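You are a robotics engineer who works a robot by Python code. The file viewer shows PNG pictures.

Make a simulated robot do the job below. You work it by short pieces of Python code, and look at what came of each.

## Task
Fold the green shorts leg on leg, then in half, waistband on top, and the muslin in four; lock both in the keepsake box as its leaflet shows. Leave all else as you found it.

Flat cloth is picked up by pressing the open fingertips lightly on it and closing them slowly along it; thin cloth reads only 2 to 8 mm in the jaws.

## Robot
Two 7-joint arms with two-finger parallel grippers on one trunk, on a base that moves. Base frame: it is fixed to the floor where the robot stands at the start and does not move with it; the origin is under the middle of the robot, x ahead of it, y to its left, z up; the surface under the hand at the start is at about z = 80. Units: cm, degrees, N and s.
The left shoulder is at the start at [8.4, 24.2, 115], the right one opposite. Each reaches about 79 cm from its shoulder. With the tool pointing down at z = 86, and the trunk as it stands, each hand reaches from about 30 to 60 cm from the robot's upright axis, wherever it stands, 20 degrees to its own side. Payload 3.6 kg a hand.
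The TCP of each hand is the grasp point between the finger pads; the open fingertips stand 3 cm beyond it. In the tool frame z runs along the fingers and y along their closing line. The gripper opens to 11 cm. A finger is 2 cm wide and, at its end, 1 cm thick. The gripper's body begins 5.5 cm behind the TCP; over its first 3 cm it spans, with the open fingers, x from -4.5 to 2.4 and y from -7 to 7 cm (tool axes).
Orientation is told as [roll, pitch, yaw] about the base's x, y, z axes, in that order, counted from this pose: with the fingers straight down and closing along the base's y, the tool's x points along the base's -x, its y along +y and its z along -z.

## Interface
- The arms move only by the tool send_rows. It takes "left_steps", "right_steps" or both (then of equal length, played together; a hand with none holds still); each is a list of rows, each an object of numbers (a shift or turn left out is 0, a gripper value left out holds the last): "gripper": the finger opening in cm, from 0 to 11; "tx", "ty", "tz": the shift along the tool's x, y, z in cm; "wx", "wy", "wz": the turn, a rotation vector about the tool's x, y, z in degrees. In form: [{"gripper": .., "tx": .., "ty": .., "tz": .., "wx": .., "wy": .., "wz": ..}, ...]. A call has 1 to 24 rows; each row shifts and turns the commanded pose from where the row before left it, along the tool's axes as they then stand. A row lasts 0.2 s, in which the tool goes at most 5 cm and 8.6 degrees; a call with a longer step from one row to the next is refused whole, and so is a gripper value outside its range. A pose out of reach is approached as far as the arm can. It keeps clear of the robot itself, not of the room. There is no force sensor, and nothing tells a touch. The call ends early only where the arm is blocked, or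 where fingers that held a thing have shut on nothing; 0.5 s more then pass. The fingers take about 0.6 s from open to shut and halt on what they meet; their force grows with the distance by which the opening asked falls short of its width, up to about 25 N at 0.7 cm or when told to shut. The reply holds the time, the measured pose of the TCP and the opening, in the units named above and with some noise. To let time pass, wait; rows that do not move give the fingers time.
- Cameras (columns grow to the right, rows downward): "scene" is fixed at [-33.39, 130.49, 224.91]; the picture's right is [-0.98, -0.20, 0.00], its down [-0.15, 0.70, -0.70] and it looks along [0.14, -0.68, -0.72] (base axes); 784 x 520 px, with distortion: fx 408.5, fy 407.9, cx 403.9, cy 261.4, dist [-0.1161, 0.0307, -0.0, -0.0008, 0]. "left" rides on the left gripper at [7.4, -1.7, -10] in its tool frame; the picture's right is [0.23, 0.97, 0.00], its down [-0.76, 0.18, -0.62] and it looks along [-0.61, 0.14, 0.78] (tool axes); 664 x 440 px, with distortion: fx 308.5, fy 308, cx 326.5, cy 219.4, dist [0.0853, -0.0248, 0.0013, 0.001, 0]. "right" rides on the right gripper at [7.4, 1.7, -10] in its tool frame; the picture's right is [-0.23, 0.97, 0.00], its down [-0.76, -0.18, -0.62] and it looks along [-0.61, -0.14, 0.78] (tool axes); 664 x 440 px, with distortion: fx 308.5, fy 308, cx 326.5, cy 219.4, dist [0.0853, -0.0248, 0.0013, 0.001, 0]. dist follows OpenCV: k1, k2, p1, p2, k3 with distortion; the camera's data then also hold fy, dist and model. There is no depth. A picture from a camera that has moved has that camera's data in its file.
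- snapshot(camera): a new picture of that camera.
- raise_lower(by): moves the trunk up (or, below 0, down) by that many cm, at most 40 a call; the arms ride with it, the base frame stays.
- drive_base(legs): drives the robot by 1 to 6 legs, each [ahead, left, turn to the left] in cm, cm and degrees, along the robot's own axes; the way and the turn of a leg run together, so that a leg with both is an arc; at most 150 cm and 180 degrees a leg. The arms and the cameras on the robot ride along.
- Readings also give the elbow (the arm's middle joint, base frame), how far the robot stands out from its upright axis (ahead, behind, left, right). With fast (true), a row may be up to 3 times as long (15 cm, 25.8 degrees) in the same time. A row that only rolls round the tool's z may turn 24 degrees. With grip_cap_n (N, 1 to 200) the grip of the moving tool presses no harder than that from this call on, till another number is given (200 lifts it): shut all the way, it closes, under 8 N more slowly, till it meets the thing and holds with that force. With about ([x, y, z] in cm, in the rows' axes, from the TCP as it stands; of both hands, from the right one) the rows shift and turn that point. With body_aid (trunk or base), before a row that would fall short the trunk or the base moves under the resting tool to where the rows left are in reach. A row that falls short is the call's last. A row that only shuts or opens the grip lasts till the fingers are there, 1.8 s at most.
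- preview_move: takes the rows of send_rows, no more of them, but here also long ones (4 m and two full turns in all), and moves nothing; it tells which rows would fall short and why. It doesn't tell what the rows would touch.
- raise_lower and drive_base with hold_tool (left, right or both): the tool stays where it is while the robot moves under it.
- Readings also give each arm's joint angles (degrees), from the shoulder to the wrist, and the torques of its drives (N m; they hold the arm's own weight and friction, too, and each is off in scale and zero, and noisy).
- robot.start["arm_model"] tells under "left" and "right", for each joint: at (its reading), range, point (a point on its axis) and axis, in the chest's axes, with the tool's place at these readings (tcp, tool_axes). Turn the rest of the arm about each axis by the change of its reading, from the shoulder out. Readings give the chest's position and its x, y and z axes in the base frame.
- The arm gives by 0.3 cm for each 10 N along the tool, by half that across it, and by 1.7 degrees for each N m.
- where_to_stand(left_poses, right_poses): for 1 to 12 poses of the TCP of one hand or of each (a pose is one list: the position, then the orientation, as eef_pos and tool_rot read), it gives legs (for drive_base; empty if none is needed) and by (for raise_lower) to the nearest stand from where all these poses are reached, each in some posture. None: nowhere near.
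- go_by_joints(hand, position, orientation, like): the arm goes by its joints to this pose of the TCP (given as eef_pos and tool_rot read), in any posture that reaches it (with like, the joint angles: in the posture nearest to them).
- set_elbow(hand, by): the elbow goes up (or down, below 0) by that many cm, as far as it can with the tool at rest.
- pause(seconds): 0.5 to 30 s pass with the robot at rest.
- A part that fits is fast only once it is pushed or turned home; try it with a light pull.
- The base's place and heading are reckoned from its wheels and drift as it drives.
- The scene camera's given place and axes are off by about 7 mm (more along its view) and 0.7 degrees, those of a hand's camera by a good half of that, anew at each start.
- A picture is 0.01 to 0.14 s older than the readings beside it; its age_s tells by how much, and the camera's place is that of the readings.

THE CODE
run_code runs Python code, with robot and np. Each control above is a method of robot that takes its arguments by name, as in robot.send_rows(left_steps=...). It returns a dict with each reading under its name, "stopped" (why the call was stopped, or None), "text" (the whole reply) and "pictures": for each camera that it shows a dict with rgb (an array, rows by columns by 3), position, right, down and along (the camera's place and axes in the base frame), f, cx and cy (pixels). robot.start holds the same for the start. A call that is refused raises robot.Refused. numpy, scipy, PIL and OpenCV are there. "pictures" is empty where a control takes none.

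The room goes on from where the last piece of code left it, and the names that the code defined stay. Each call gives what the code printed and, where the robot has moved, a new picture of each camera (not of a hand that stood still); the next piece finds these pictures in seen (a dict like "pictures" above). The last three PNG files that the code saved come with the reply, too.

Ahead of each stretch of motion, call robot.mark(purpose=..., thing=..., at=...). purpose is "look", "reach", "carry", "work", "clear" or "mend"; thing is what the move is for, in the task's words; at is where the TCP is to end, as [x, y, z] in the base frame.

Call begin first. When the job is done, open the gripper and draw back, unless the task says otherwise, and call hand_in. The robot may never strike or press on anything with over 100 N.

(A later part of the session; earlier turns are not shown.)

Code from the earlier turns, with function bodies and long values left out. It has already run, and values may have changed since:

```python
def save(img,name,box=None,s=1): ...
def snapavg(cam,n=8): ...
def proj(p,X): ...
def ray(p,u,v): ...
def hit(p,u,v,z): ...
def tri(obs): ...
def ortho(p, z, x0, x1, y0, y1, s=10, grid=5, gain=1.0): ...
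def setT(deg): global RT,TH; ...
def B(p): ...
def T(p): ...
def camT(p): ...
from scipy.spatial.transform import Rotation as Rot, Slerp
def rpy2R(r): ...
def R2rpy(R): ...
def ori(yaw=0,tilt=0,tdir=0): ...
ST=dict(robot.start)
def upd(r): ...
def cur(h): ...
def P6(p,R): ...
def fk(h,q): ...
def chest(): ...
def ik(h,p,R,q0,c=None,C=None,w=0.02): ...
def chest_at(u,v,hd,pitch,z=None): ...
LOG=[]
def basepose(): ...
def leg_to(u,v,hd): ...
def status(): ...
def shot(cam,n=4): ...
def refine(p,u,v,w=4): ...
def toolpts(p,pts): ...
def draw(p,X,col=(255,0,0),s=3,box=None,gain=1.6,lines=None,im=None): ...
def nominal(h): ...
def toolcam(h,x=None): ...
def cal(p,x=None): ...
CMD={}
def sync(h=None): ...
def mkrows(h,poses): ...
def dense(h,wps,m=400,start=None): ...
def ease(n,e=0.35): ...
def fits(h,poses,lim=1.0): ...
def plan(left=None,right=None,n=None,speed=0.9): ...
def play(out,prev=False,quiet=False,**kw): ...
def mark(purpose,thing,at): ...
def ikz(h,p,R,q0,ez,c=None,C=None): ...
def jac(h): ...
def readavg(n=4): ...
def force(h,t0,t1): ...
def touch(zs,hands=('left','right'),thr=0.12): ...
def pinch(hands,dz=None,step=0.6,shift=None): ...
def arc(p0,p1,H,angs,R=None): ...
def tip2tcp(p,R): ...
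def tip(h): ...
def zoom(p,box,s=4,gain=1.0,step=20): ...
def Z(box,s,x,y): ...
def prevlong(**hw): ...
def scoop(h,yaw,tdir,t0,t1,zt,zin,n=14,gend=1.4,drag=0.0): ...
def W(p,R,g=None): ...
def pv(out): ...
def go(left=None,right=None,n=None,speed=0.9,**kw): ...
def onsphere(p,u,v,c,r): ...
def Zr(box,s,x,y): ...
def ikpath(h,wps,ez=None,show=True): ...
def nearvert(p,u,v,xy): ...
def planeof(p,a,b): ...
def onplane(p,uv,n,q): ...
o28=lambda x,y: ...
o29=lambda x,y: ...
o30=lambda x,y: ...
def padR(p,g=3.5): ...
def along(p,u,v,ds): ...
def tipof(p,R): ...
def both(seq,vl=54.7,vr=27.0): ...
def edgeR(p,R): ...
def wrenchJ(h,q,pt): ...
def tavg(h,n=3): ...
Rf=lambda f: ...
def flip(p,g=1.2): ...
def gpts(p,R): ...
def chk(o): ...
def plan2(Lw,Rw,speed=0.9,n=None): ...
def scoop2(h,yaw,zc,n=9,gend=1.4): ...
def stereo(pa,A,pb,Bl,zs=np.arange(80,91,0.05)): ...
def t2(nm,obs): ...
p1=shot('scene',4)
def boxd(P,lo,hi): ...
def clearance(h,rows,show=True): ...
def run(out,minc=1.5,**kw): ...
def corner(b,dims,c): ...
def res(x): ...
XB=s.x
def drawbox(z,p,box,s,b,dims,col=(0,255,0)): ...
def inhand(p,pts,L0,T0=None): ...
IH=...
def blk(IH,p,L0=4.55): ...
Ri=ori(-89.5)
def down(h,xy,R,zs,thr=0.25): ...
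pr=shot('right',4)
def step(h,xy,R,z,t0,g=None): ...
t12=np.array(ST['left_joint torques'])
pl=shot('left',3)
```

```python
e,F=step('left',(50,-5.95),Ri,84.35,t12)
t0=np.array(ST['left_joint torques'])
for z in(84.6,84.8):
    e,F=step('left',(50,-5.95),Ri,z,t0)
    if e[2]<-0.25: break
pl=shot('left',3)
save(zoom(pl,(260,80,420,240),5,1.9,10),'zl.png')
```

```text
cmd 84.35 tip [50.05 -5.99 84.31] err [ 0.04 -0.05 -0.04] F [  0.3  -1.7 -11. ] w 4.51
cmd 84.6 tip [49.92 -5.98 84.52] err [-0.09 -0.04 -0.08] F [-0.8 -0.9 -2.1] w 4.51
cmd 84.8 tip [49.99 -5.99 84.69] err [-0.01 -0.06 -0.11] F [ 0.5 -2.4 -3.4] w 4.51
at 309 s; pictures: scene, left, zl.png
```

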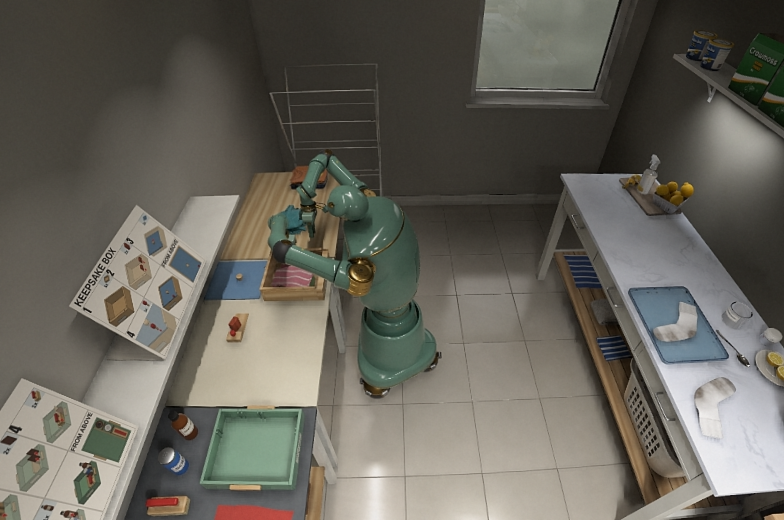

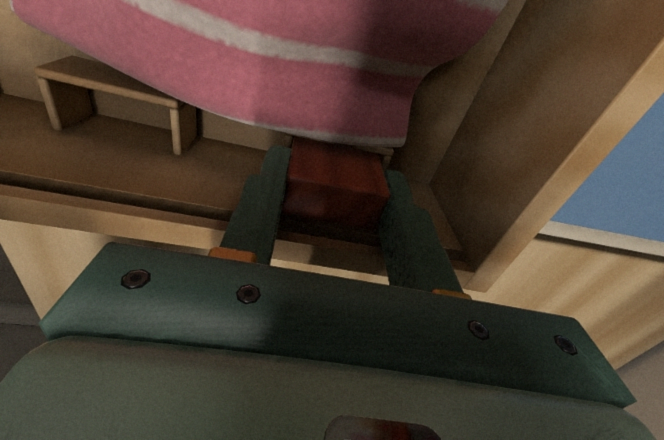

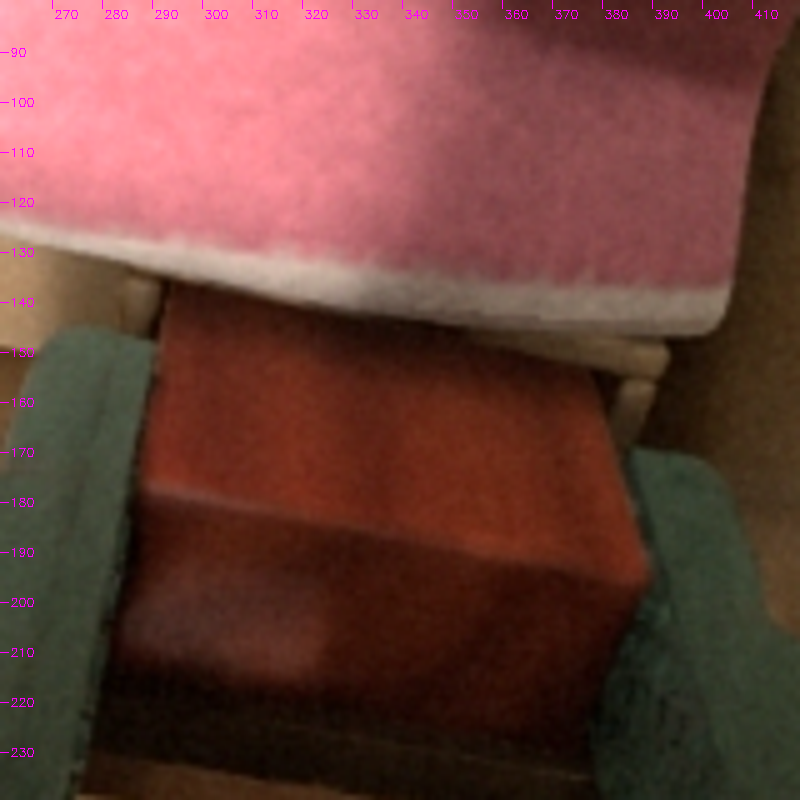

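```python
idx=[i for i,p in enumerate(LOG) if p['cam']=='left'][-6:]
for i in idx: print(i,np.round(LOG[i]['tcp'],2))
save(zoom(pl,(20,40,220,170),6,1.8,10),'zl.png')
save(zoom(LOG[idx[-2]],(20,40,220,170),6,1.8,10),'zl2.png')
save(zoom(p1,(100,220,200,290),12,1.15,1000),'leaf.png')
```

```text
171 [66.27 27.08 87.22]
172 [49.6  -4.8  91.51]
174 [49.87 -5.88 90.52]
176 [49.98 -5.97 87.64]
178 [50.04 -5.99 87.31]
179 [49.99 -6.01 87.69]
at 309 s; pictures: zl.png, zl2.png, leaf.png
```

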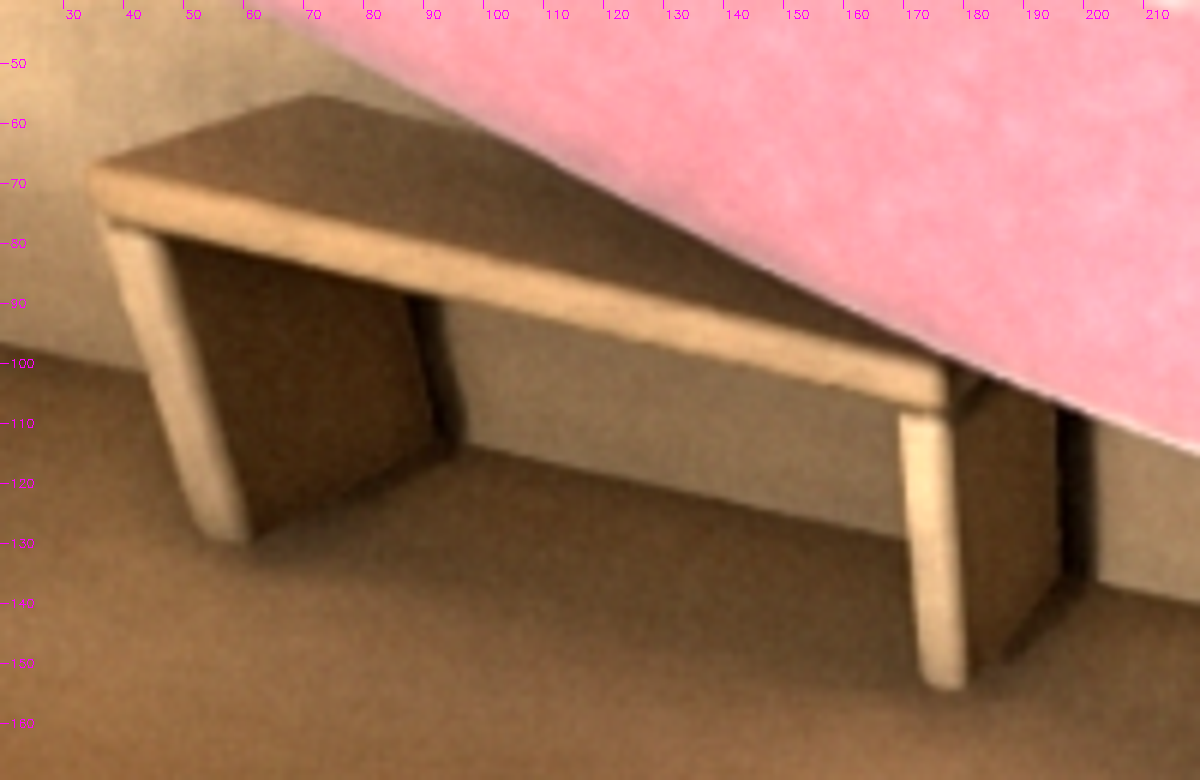

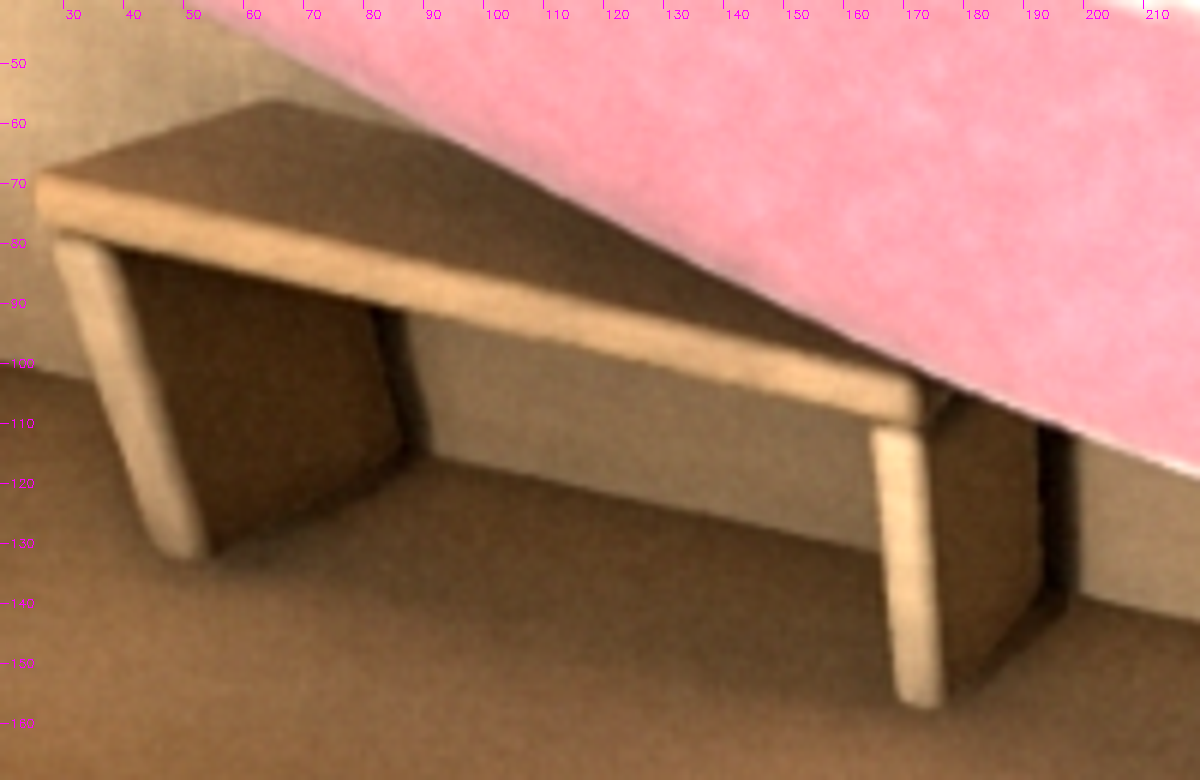

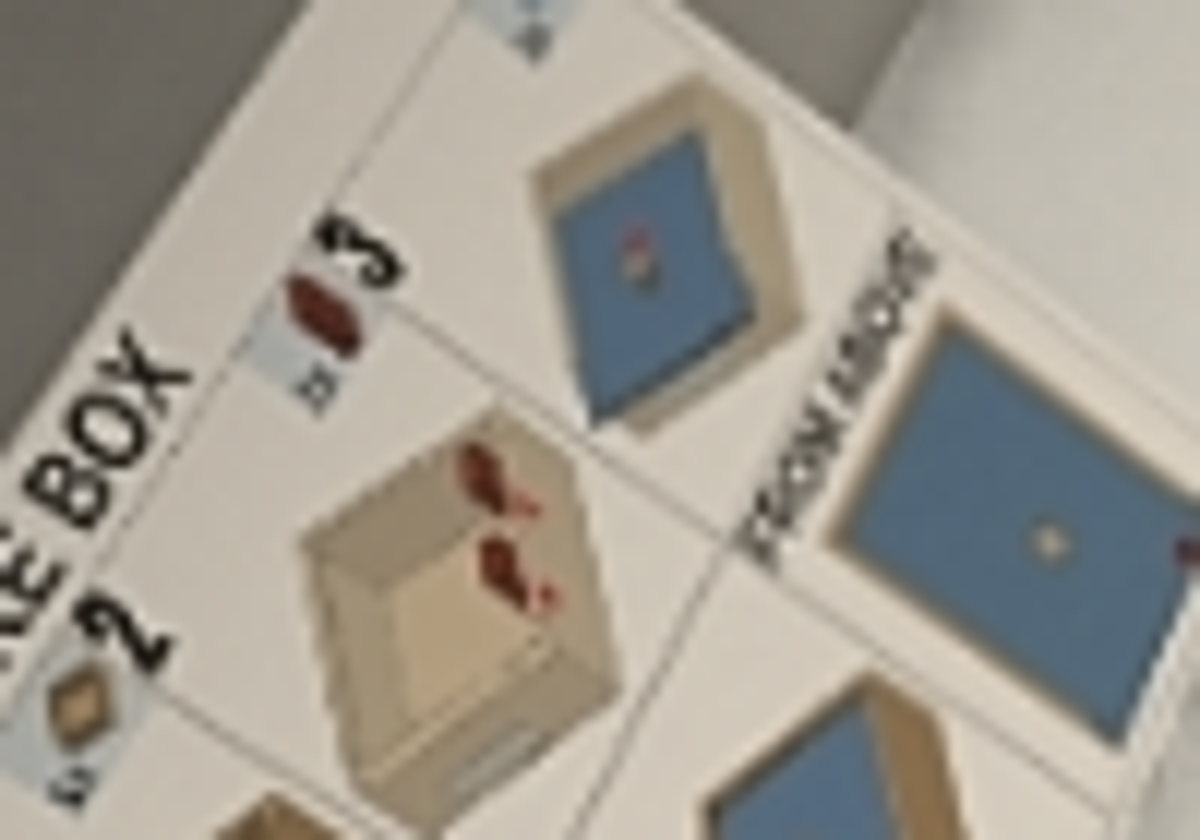

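```python
A,Bq=cal(LOG[172]),cal(LOG[179])
t2('top near-left',[(A,101.3,78),(Bq,34,67)]);t2('floor near-left',[(A,124,67.3),(Bq,71.5,54.8)])
t2('top far-left',[(A,209,102.5),(Bq,177.3,100.5)]);t2('top near-wall-inner',[(A,117,127),(Bq,61.5,130)]);t2('floor near-wall-inner',[(A,139,113.5),(Bq,93,113.5)])
t2('top far-wall outer',[(A,209.5,146.5),(Bq,180.5,155)])
IH2=inhand(LOG[179],[((-1,1,1),(287.3,177)),((1,1,1),(390,196)),((1,-1,1),(375,232))],4.55)
print(LOG[178]['tcp'][2]-IH2[2], LOG[178]['tcp'][2]-IH2[2]-IH[7], LOG[176]['tcp'][2]-IH[2]-IH[7])
```

```text
top near-left [36.51 -5.   82.9 ] [[0.0, 0.1], [-0.0, -0.1]]
floor near-left [36.42 -5.05 80.28] [[-0.0, -0.1], [0.0, 0.1]]
top far-left [41.98 -5.12 82.32] [[0.0, 0.2], [-0.0, -0.2]]
top near-wall-inner [36.69 -7.88 82.71] [[0.1, 0.2], [-0.1, -0.2]]
floor near-wall-inner [37.26 -7.48 81.06] [[0.1, 0.3], [-0.1, -0.3]]
top far-wall outer [42.07 -7.89 82.61] [[0.1, 0.2], [-0.1, -0.3]]
in hand [-0.49  0.08  1.21  0.4  -0.19 -0.94  2.13  5.3 ] rms 0.18
86.09573354626491 80.69299835799158 80.56627733332091
at 309 s; pictures: none, as the robot has not moved
```

```python
def step2(h,xy,R,z,t0,g=None,hold=0):
    w=W((*xy,z),R,g);r=upd(robot.send_rows(**{h+'_steps':mkrows(h,[w]*(1+hold))}))
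    CMD[h]=(np.array(w[0]),R,g if g is not None else CMD[h][2])
    p,Rm=cur(h);e=p-CMD[h][0];F=force(h,t0,ST[h+'_joint torques'])
    print('cmd',z,'tip',np.round(tipof(p,Rm),2),'err',np.round(e,2),'F',np.round(F,1),'w',ST[h+'_width'],r['stopped'] or '')
    if r['stopped']: sync(h);raise RuntimeError('stopped')
    return tipof(p,Rm),e,F
xy=(50,-5.95)
mark('work','cedar block',tip2tcp((*xy,85.8),Ri))
play({'left':[W((*xy,84.3),Ri),W((*xy,84.3),Ri,5.3),W((*xy,85.6),Ri,5.3),W((*xy,86.9),Ri,5.3),W((*xy,86.9),Ri,1.5),W((*xy,86.5),Ri,1.5)]})
t0=np.array(ST['left_joint torques'])
for z in(86.0,85.7,85.3,85.0,84.75): step2('left',xy,Ri,z,t0)
```

```text
rows 6 err {'left': [-0.06, -0.07, 0.08]} w {'left': 1.48}
cmd 86.0 tip [49.99 -6.   86.56] err [-0.02 -0.04  0.56] F [ 0.8 -1.5 10.6] w 1.48 
cmd 85.7 tip [49.97 -6.   86.56] err [-0.03 -0.04  0.86] F [ 1.7  1.4 18.5] w 1.46 
cmd 85.3 tip [49.97 -5.99 86.55] err [-0.02 -0.03  1.25] F [ 1.1  2.8 28.9] w 1.46 
cmd 85.0 tip [49.98 -5.99 86.55] err [-0.01 -0.03  1.55] F [ 3.3  0.6 33.7] w 1.46 
cmd 84.75 tip [50.14 -6.15 86.57] err [ 0.16 -0.17  1.82] F [ 1.9 -0.8 -0.5] w 1.48 stopped in row 1 (left hand): the arm was blocked; the commanded pose is now the measured one
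Traceback (most recent call last):
  File "code141", line 12, in <module>
    for z in(86.0,85.7,85.3,85.0,84.75): step2('left',xy,Ri,z,t0)
                                         ~~~~~^^^^^^^^^^^^^^^^^^^
  File "code141", line 6, in step2
    if r['stopped']: sync(h);raise RuntimeError('stopped')
                             ^^^^^^^^^^^^^^^^^^^^^^^^^^^^^
RuntimeError: stopped
at 314 s; pictures: scene, left
```

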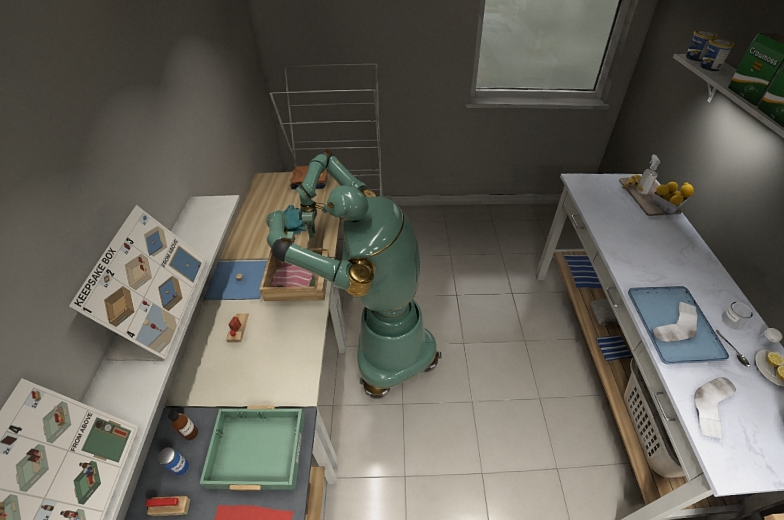

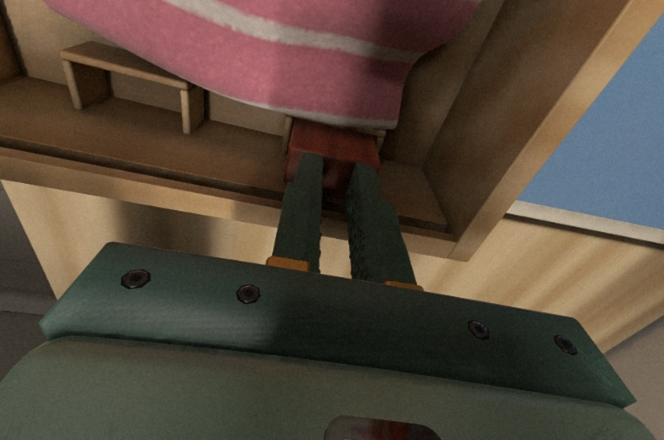

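```python
CMD['left']=(CMD['left'][0],CMD['left'][1],1.5)
Rg=ori(-16.7);g2=np.array([66.3,32.15])+0.35*Rg[:2,0];print(g2)
mark('reach','cedar block',tip2tcp((*g2,84.2),Rg))
go(left=[W((50,-5.6,89.5),Ri,1.5),W((50.5,0,92.5),ori(-80),2.5),W((54,17,92),ori(-50),4.5),W((60.5,28,88.6),ori(-25),5.8),W((*g2,87.7),Rg,5.8)],speed=0.8)
status()
pl=shot('left',4);pr=shot('right',3)
z=zoom(pl,(230,20,470,240),4,1.6,20)
b2=XB[3:6]+[0.25,0.15,0]
z=drawbox(np.ascontiguousarray(z),cal(pl),np.array((230,20,470,240)),4,b2,[4.55,2.12,80.2,5.4]);save(z,'zl.png')
save(zoom(pr,(280,60,440,270),5,1.3,20),'zr.png')
```

```text
[65.96476213 32.25057618]
left clear {'shelf': 3.4, 'leaflet': 5.4} q [ 124.   26. -129.   61.  147.  -89.   33.] elb [ 39.  41. 116.]
rows 15 err {'left': [-0.07, 0.12, -0.05]} w {'left': 5.71}
left [65.89 32.37 90.65] [  0.2   0.1 -16.8] w 5.71 q [119, 29, -117, 61, 140, -95, 39] elb [ 39.  43. 114.]
right [35.97 -8.69 99.92] [11.9 -0.1 -0.1] w 2.97 q [131, 51, -94, 137, 142, -93, 113] elb [ 31. -41. 118.]
t 317.6 base [0.6  5.32 0.2 ] chest [  9.4   5.5 108.5] pitch 14.7 [-19.8, 56.5] stopped: None
at 318 s; pictures: scene, left, zl.png, zr.png
```

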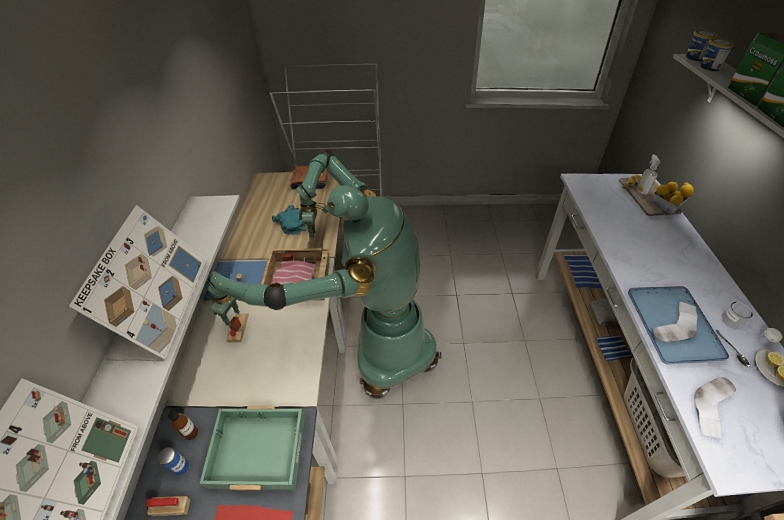

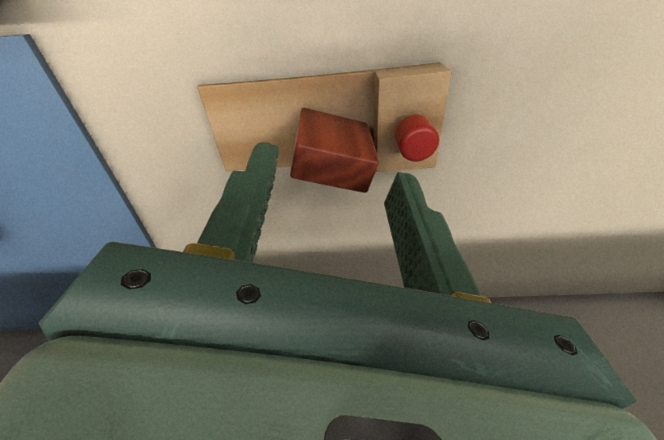

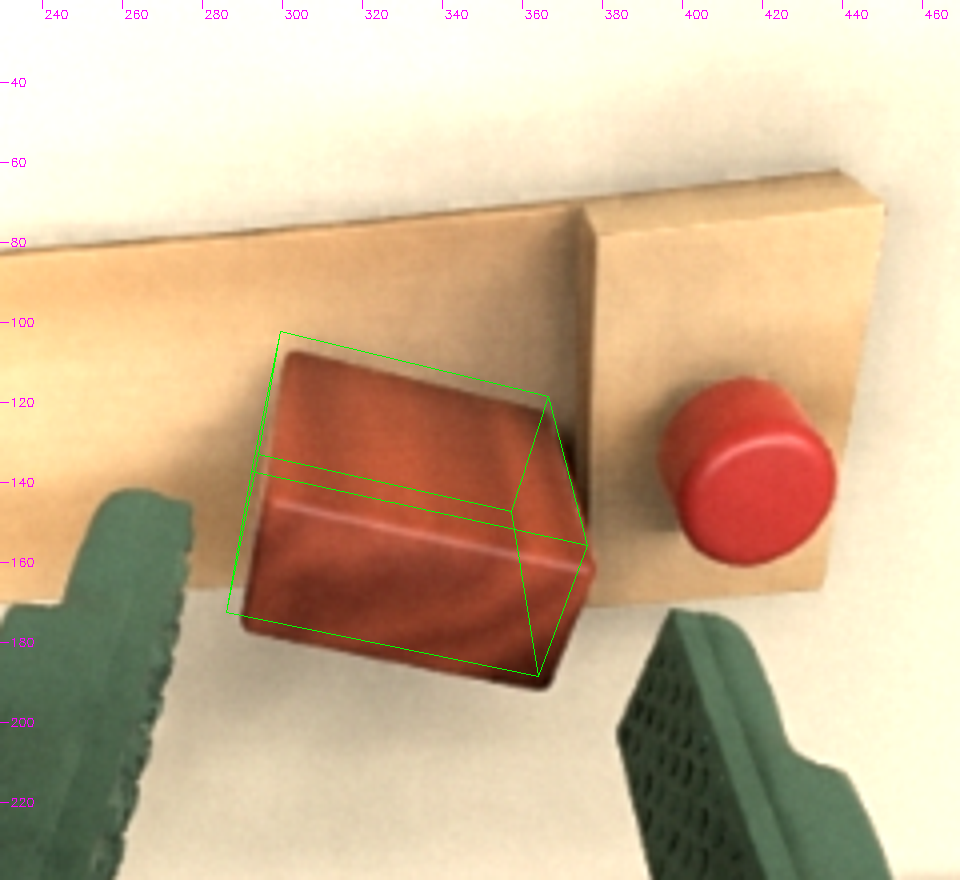

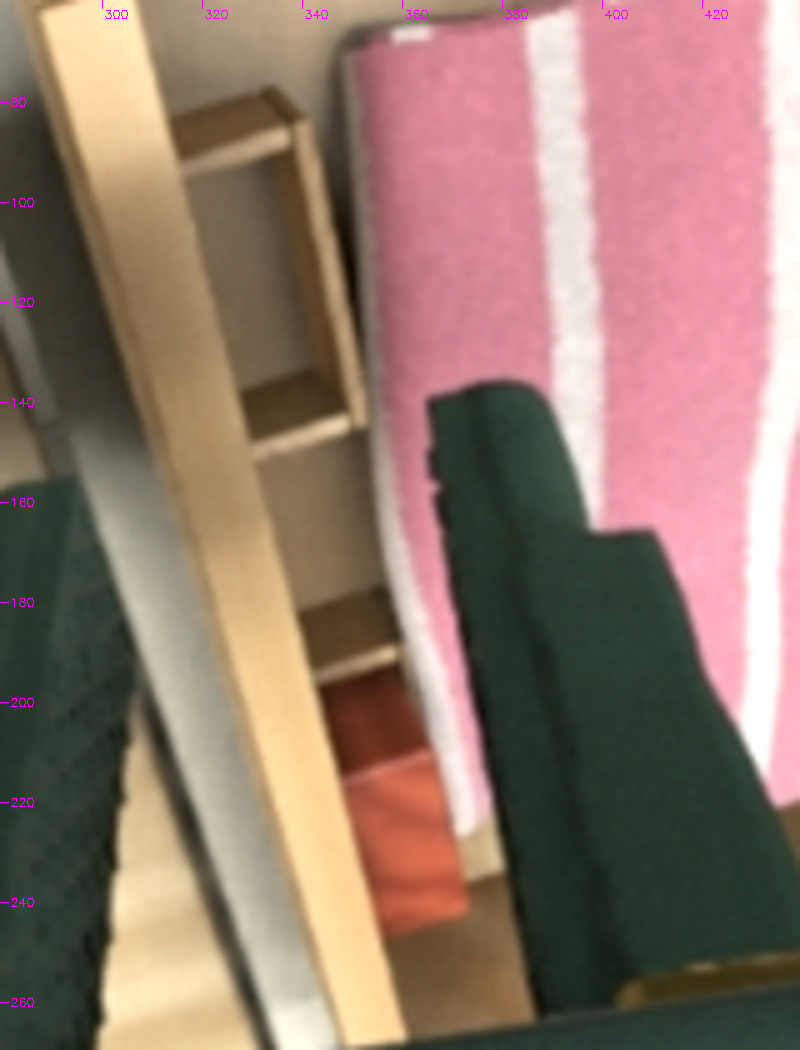

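```python
I2=inhand(pl,[((-1,1,1),(295,144)),((1,1,1),(378.5,161.5)),((1,-1,1),(366.5,192.5)),((-1,-1,1),(289,177)),((-1,1,0),(301.5,106.5)),((1,1,0),(367.5,122))],4.55)
top=pl['tcp']+pl['R']@I2[:3];print('block top',top)
L=cal(pl);PPIN=pl
X=t2('pin top',[(L,418.5,143.3),(cal(LOG[121]),496.8,175.3)])
for z in(84.5,85,85.5,86):
    c=hit(L,418.5,143.3,z);print(z,np.round(c,2),'r',np.round([np.linalg.norm(hit(L,*uv,z)-c) for uv in[(399,147),(438.3,140),(416,160.8),(421,126)]],2),'tool',np.round(pl['R'].T@(c-pl['tcp']),2))
```

```text
in hand [-0.72  0.12  4.98  0.72  0.68 -0.19  2.06  5.38] rms 0.23
block top [66.61364608 32.28864565 85.66668934]
pin top [65.72 37.   84.62] [[-0.7, -2.4], [1.5, 0.2]]
84.5 [65.92 37.1  84.5 ] r [1.06 1.05 1.08 0.98] tool [1.33 4.51 6.17]
85 [65.68 36.95 85.  ] r [1.03 1.02 1.04 0.95] tool [1.52 4.31 5.67]
85.5 [65.44 36.81 85.5 ] r [1.   0.99 1.01 0.92] tool [1.71 4.11 5.17]
86 [65.2  36.67 86.  ] r [0.96 0.96 0.98 0.89] tool [1.9  3.9  4.67]
at 318 s; pictures: none, as the robot has not moved
```

```python
c=pl['tcp']+pl['R']@np.array([-0.47,0.07,0])-(cur('left')[0]-CMD['left'][0]);g2=c[:2];print(g2)
run(plan(left=[W((*g2,86.7),Rg,5.1)],n=2))
p,Rm=cur('left');print('block in tool',np.round(Rm.T@(top-p),2),ST['left_width'])
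o={'left':[W((*g2,z),Rg,5.1) for z in(85.8,85.0,84.6)]+[W((*g2,84.6),Rg,g) for g in(4.3,3.0,3.0)]}
run(o)
pl=shot('left',3);PG=pl
save(zoom(pl,(230,20,470,260),4,1.5,20),'zl.png')
```

```text
[66.43493412 32.18174328]
left clear {'shelf': 4.1, 'leaflet': 6.0} q [ 118.   28. -117.   58.  139.  -95.   37.] elb [ 40.  42. 113.]
rows 2 err {'left': [0.09, 0.01, -0.06]} w {'left': 5.1}
block in tool [-0.06  0.1   3.97] 5.1
left clear {'shelf': 5.3, 'leaflet': 7.2} q [ 115.   28. -117.   58.  137.  -92.   36.] elb [ 40.  42. 112.]
rows 6 err {'left': [0.03, 0.02, -0.01]} w {'left': 4.51}
at 320 s; pictures: scene, left, zl.png
```

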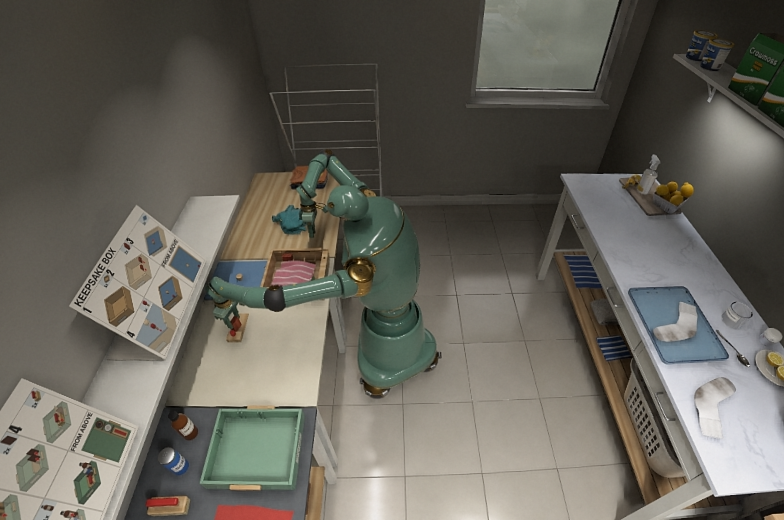

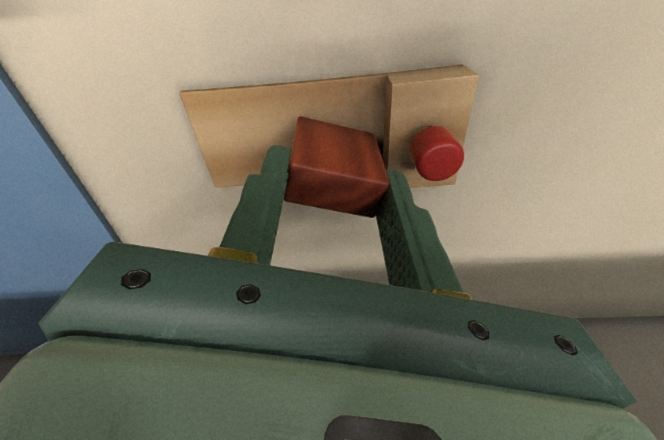

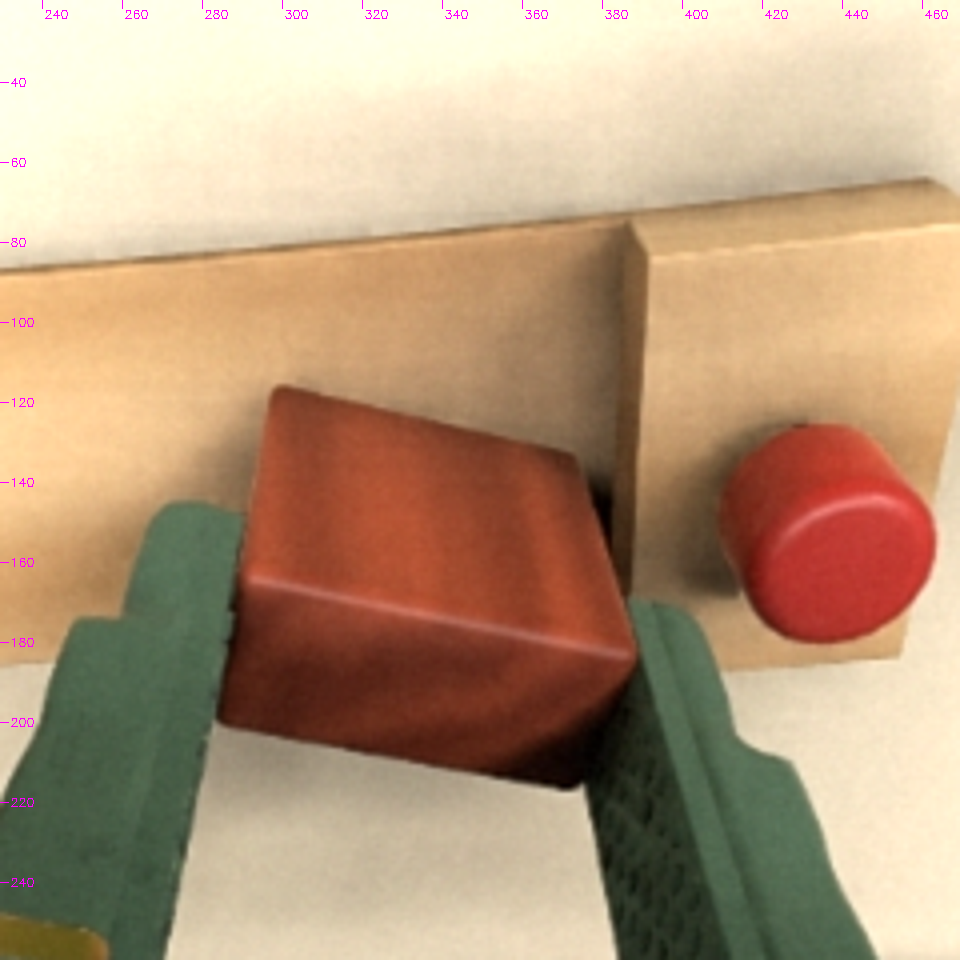

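```python
IH=inhand(PG,[((-1,1,1),(290,162.5)),((1,1,1),(389,182)),((1,-1,1),(373.5,217.5)),((-1,-1,1),(282.5,200)),((-1,1,0),(298,115)),((1,1,0),(374,133))],4.55)
Ri=ori(-89.3);vv=-6.6-IH[0]
mark('carry','cedar block',tip2tcp((39.55,vv,85),Ri))
o=plan(left=[W((66.3,31.9,87),Rg),W((61,27.5,89.6),ori(-28)),W((51,20,94.3),ori(-52)),W((41.5,3,94.5),ori(-82)),W((39.6,-4.5,91.8),Ri),W((39.55,vv+0.6,88.6),Ri)],speed=0.8)
run(o);status()
pl=shot('left',4);pr=shot('right',4)
save(zoom(pl,(260,80,420,200),6,1.9,10),'zl.png')
save(zoom(pr,(290,60,400,190),7,1.4,10),'zr.png')
```

```text
in hand [-0.22  0.04  2.01  0.87  0.59  0.1   2.1   5.36] rms 0.27
PREVIEW: left hand would fall short: row 16, 17, 18 (row 16: the arm would meet the other arm; short by 2.0 cm and 2.0 degrees; the last pose is in reach with the trunk moved by 10.0 cm; with body_aid the robot looks for a place from which the rows are in reach)
Traceback (most recent call last):
  File "code145", line 5, in <module>
    run(o);status()
    ~~~^^^
  File "code128", line 20, in run
    if not pv(out): raise RuntimeError('not in reach; nothing moved')
                    ^^^^^^^^^^^^^^^^^^^^^^^^^^^^^^^^^^^^^^^^^^^^^^^^^
RuntimeError: not in reach; nothing moved
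at 320 s; pictures: scene
```

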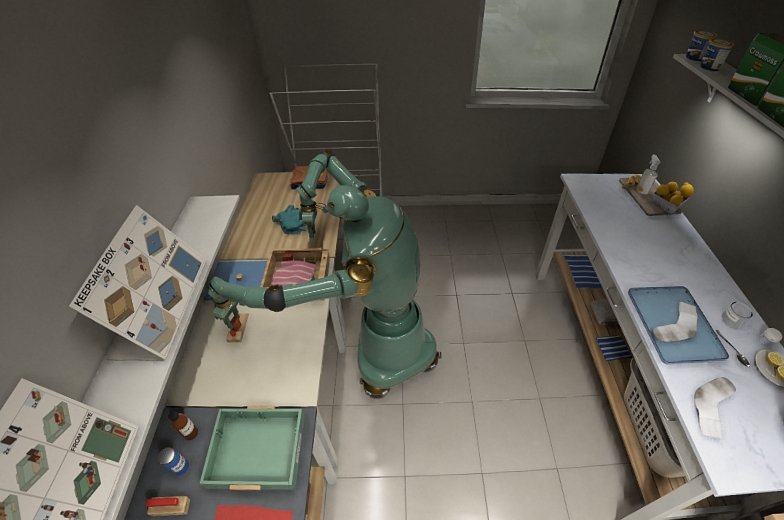

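```python
Lw=[W((66.3,31.9,87),Rg),W((61,27.5,89.6),ori(-28)),W((51,20,94.3),ori(-52)),W((41.5,3,94.5),ori(-82)),W((39.6,-4.5,91.8),Ri),W((39.55,vv+0.6,88.6),Ri)]
o=plan(left=Lw,speed=0.8);n=len(o['left'])
Rr_=plan(right=[W((45,-18,97),ori(0,14,30),4),W((58,-21,95),ori(0,18,10),5)],n=12)['right']
o['right']=Rr_+[Rr_[-1]]*(n-12)
run(o);status()
pl=shot('left',4);pr=shot('right',4)
save(zoom(pl,(260,80,420,200),6,1.9,10),'zl.png')
```

```text
left clear {'shelf': 2.9, 'leaflet': 4.8} q [ 123.   -8. -102.   93.  134.  -90.   35.] elb [ 40.  22. 117.]
right clear {'shelf': 13.1} q [119.  55. -94. 106. 118. -98.  81.] elb [ 31. -43. 113.]
rows 18 err {'left': [0.01, 0.07, -0.2], 'right': [-0.04, -0.08, -0.04]} w {'left': 4.51, 'right': 5.07}
left [39.56 -5.72 91.4 ] [  0.1  -0.1 -89.3] w 4.51 q [123, -8, -102, 94, 134, -89, 34] elb [ 40.  23. 117.]
right [ 57.04 -21.24  97.81] [  3.5 -17.9  -0.4] w 5.07 q [118, 56, -93, 106, 118, -98, 81] elb [ 31. -43. 113.]
t 324.5 base [0.6  5.32 0.2 ] chest [  9.4   5.5 108.6] pitch 14.7 [-19.8, 56.5] stopped: None
at 324 s; pictures: scene, right, left, zl.png
```

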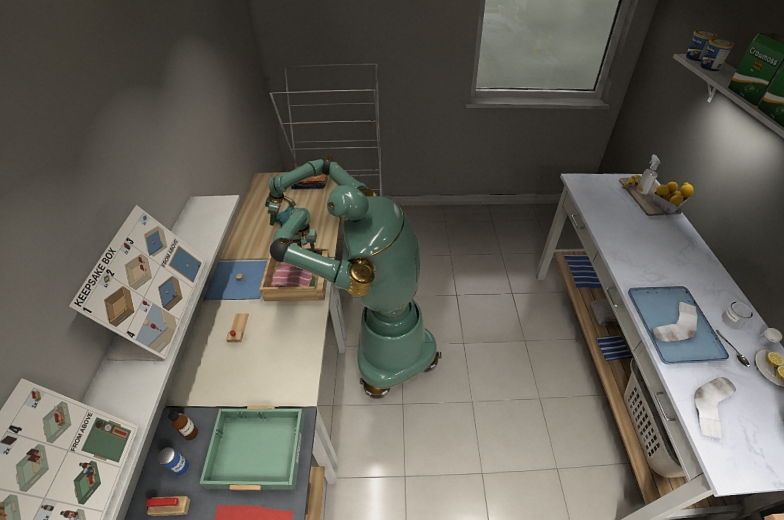

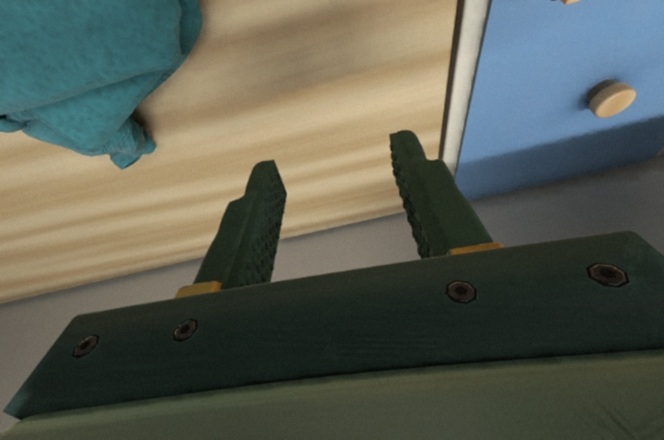

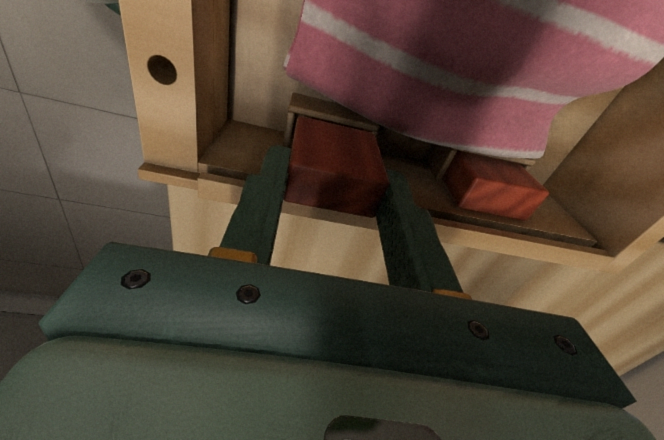

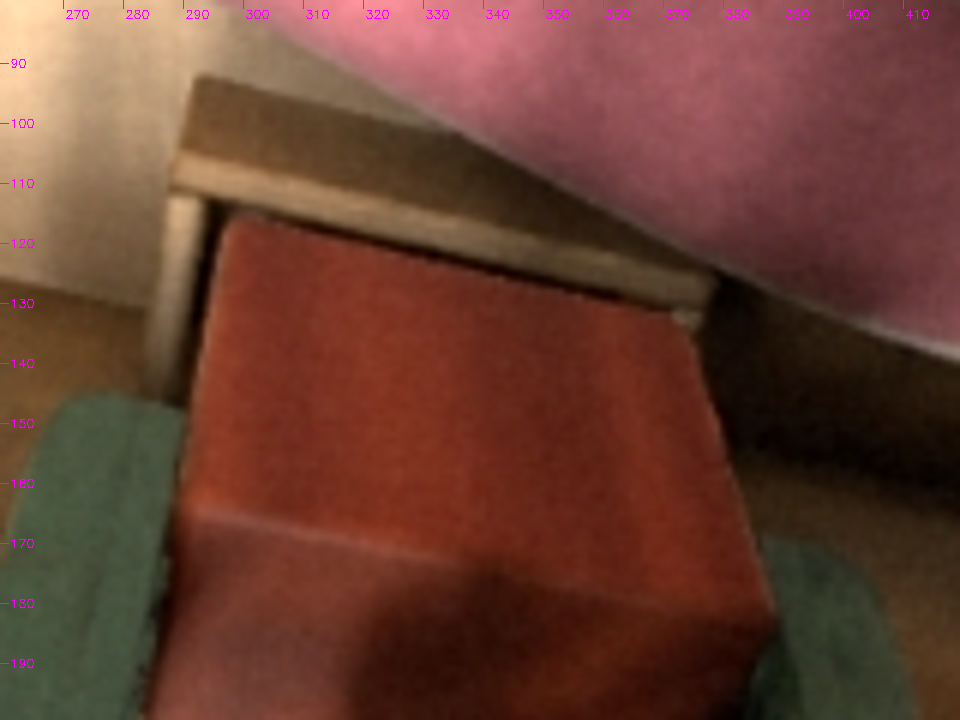

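```python
L=cal(pl);Bk=blk(IH,pl)
for k,X in Bk.items(): print(k,np.round(X,2))
for z in(82.6,82.9,83.2):
    a,b=hit(L,288.3,104.5,z),hit(L,379,124.7,z);print(z,np.round(a,2),np.round(b,2),round(np.linalg.norm(a-b),2))
L0=cal(LOG[174]);print('first time',[np.round(hit(L0,385.7,128.5,z),2) for z in(82.6,82.9,83.2)],np.round(blk(np.array([-0.47,0.01,1.67,0.07,0.04,-0.48,2.12,5.4]),LOG[174])[(1,1)],2))
```

```text
(-1, -1) [37.27 -6.96 84.05]
(-1, 1) [37.25 -4.86 84.07]
(1, -1) [41.82 -6.91 83.99]
(1, 1) [41.8  -4.81 84.01]
82.6 [36.57 -4.94 82.6 ] [42.26 -4.77 82.6 ] 5.69
82.9 [36.59 -4.83 82.9 ] [42.18 -4.67 82.9 ] 5.6
83.2 [36.6  -4.72 83.2 ] [42.1  -4.56 83.2 ] 5.51
first time [array([52.82, -4.72, 82.6 ]), array([52.73, -4.61, 82.9 ]), array([52.65, -4.51, 83.2 ])] [52.14 -5.21 83.46]
at 324 s; pictures: none, as the robot has not moved
```

```python
Ri=ori(-88.7);xy=(39.42,-6.24)
mark('work','cedar block',tip2tcp((*xy,85),Ri))
go(left=[W((*xy,87.9),Ri)],n=2)
down('left',xy,Ri,[87.0,86.0,85.3,84.9,84.6,84.4],thr=0.45)
pl=shot('left',4)
save(zoom(pl,(260,80,580,260),4,1.7,20),'zl.png')
```

```text
left clear {} q [ 123.   -9. -103.   93.  134.  -89.   35.] elb [ 40.  22. 117.]
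rows 2 err {'left': [0.0, 0.03, -0.18]} w {'left': 4.51}
tip z 87.0 err [ 0.07  0.06 -0.17] F [ 0.3 -0.3  0.3] w 4.51
tip z 86.0 err [-0.    0.05 -0.17] F [ 1.3 -1.  -0.4] w 4.51
tip z 85.3 err [-0.03  0.04  0.4 ] F [ 1.7  0.5 12.5] w 4.51
at 327 s; pictures: scene, left, zl.png
```

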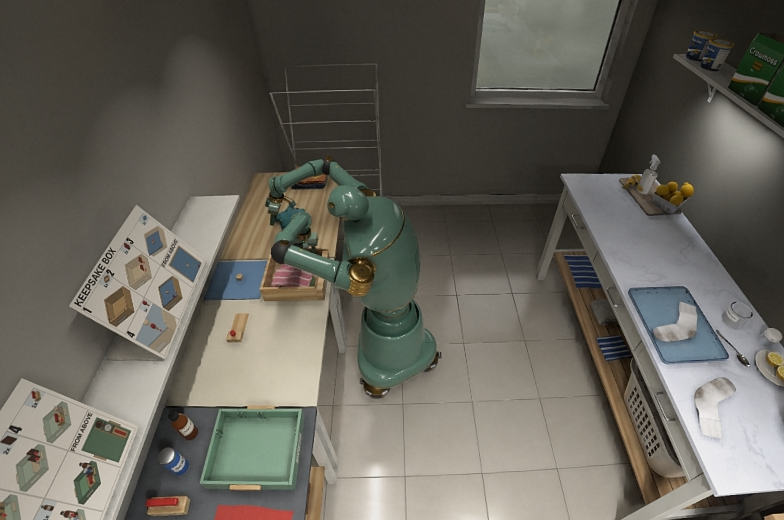

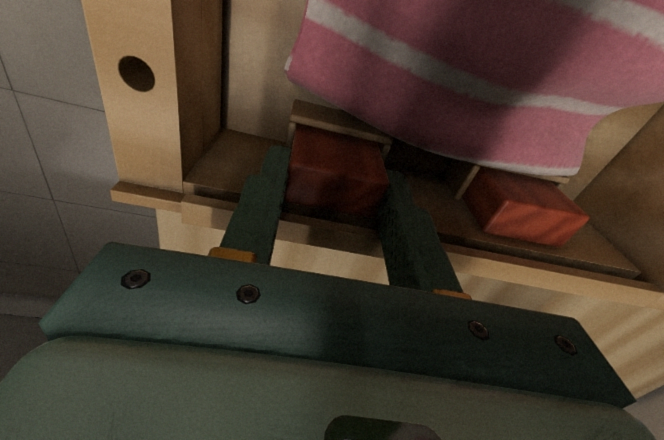

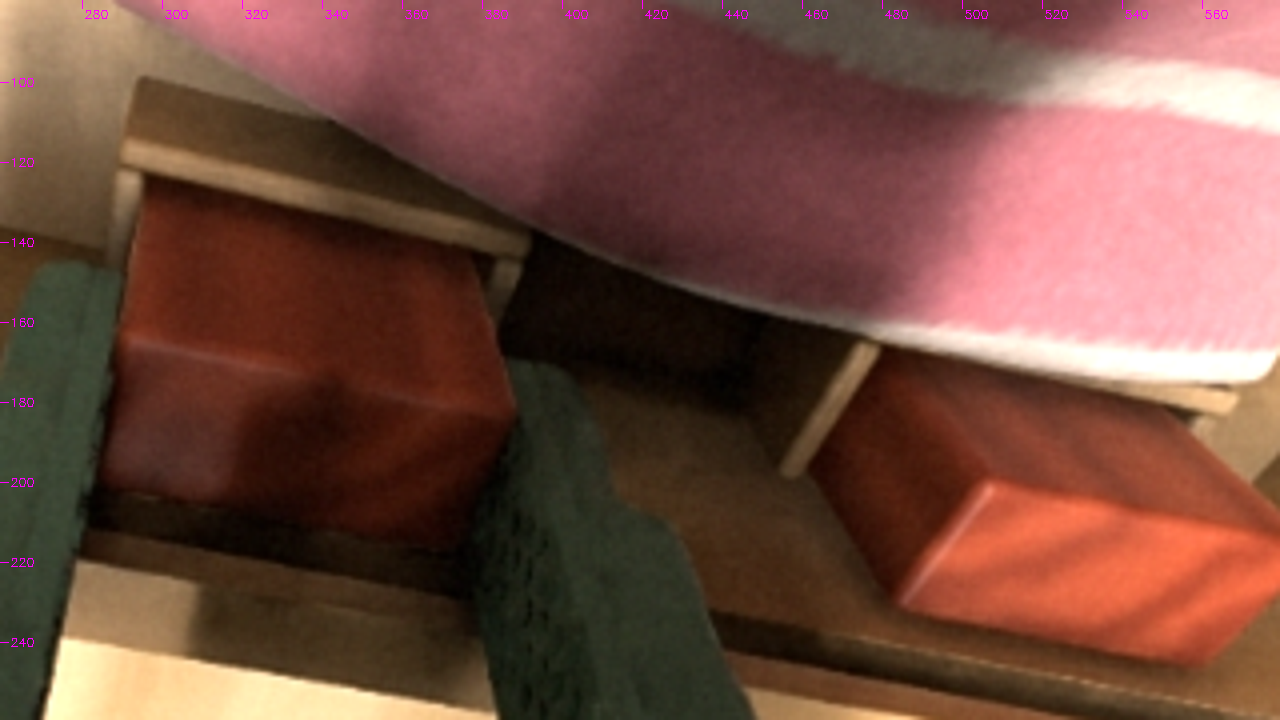

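```python
L=cal(pl);print(pl['tcp'],Rot.from_matrix(Ri.T@pl['R']).as_rotvec(degrees=True))
I3=inhand(pl,[((-1,1,1),(289.5,162.5)),((1,1,1),(388.5,182)),((1,-1,1),(373.5,217.5)),((-1,-1,1),(282.5,200))],4.55)
print('held top',pl['tcp']+pl['R']@I3[:3])
for z in(85.6,86,86.4,86.8):
    a,b,c=hit(L,506,199.5,z),hit(L,484,231.5,z),hit(L,561,246,z);print('far block',z,np.round(a,2),np.round(b,2),np.round(c,2),np.round([np.linalg.norm(a-b),np.linalg.norm(b-c)],2))
for z in(82.6,82.9,83.2):
    a,b,c,d=hit(L,290,114,z),hit(L,392.5,137.3,z),hit(L,454.5,198,z),hit(L,570,177,z);print('pockets',z,np.round(a,2),np.round(b,2),np.round(c,2),np.round(d,2),round(np.linalg.norm(a-b),2))
ps=shot('scene',4);save(zoom(ps,(260,225,335,290),12,1.3,10),'zs.png')
save(zoom(pl,(90,30,330,250),4,1.6,20),'zl.png')
```

```text
[39.38505945 -6.19857985 88.7       ] [ 0.20008716 -0.09982534  0.10017441]
in hand [-0.23  0.03  2.02  0.39  0.08 -0.29  2.08  5.3 ] rms 0.21
held top [39.41326562 -6.42770805 86.68222734]
far block 85.6 [48.08 -5.37 85.6 ] [48.24 -7.54 85.6 ] [52.75 -7.4  85.6 ] [2.17 4.52]
far block 86 [47.75 -5.17 86.  ] [47.9  -7.27 86.  ] [52.28 -7.14 86.  ] [2.11 4.38]
far block 86.4 [47.42 -4.97 86.4 ] [47.56 -7.01 86.4 ] [51.81 -6.87 86.4 ] [2.04 4.25]
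far block 86.8 [47.09 -4.77 86.8 ] [47.23 -6.74 86.8 ] [51.33 -6.61 86.8 ] [1.98 4.11]
pockets 82.6 [36.63 -4.95 82.6 ] [42.3  -4.78 82.6 ] [47.54 -7.56 82.6 ] [53.01 -4.6  82.6 ] 5.67
pockets 82.9 [36.64 -4.84 82.9 ] [42.2  -4.67 82.9 ] [47.34 -7.4  82.9 ] [52.72 -4.49 82.9 ] 5.56
pockets 83.2 [36.65 -4.72 83.2 ] [42.11 -4.56 83.2 ] [47.15 -7.23 83.2 ] [52.43 -4.38 83.2 ] 5.46
at 327 s; pictures: zs.png, zl.png
```

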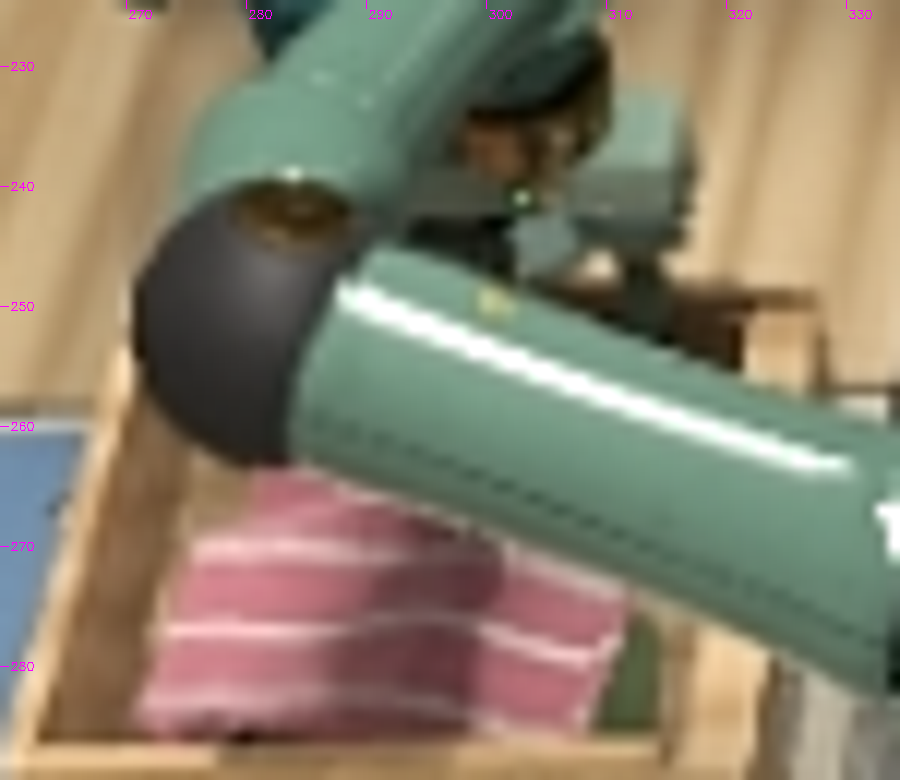

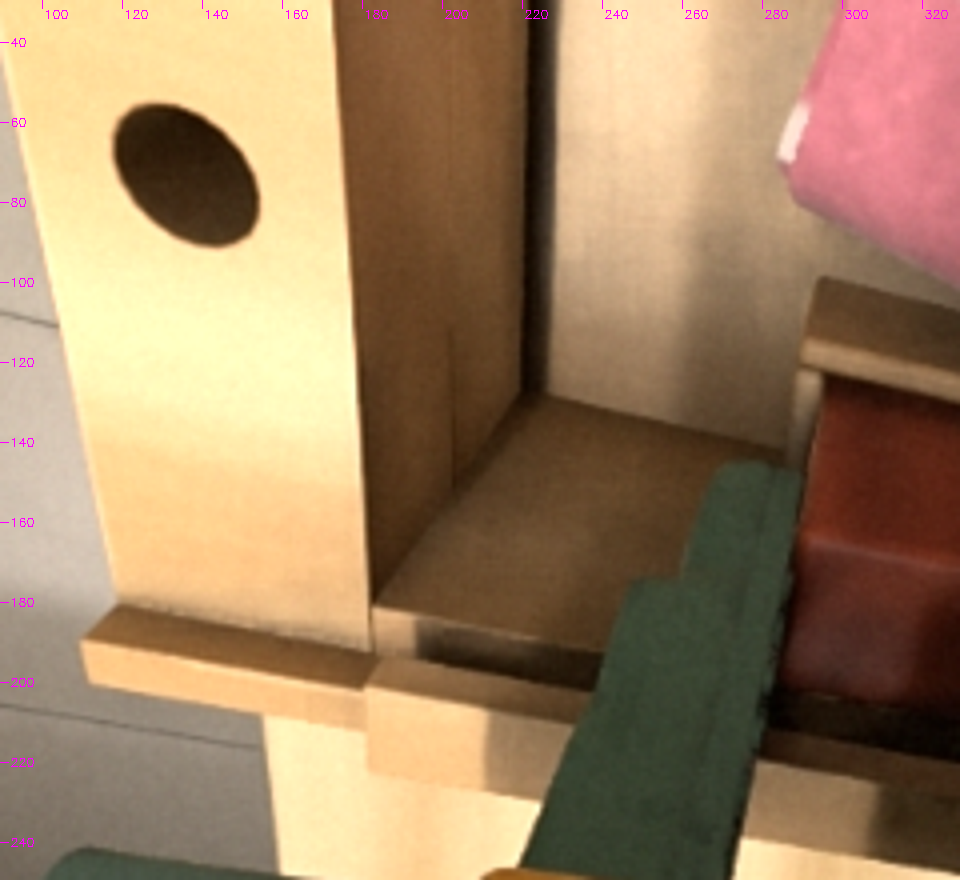

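```python
play({'left':[W((*xy,85.85),Ri),W((*xy,85.85),Ri,5.3),W((*xy,85.85),Ri,5.3)]})
pl=shot('left',4)
save(zoom(pl,(260,80,600,260),4,1.7,20),'zl.png')
```

```text
rows 3 err {'left': [-0.03, 0.0, -0.13]} w {'left': 5.29}
at 328 s; pictures: scene, left, zl.png
```

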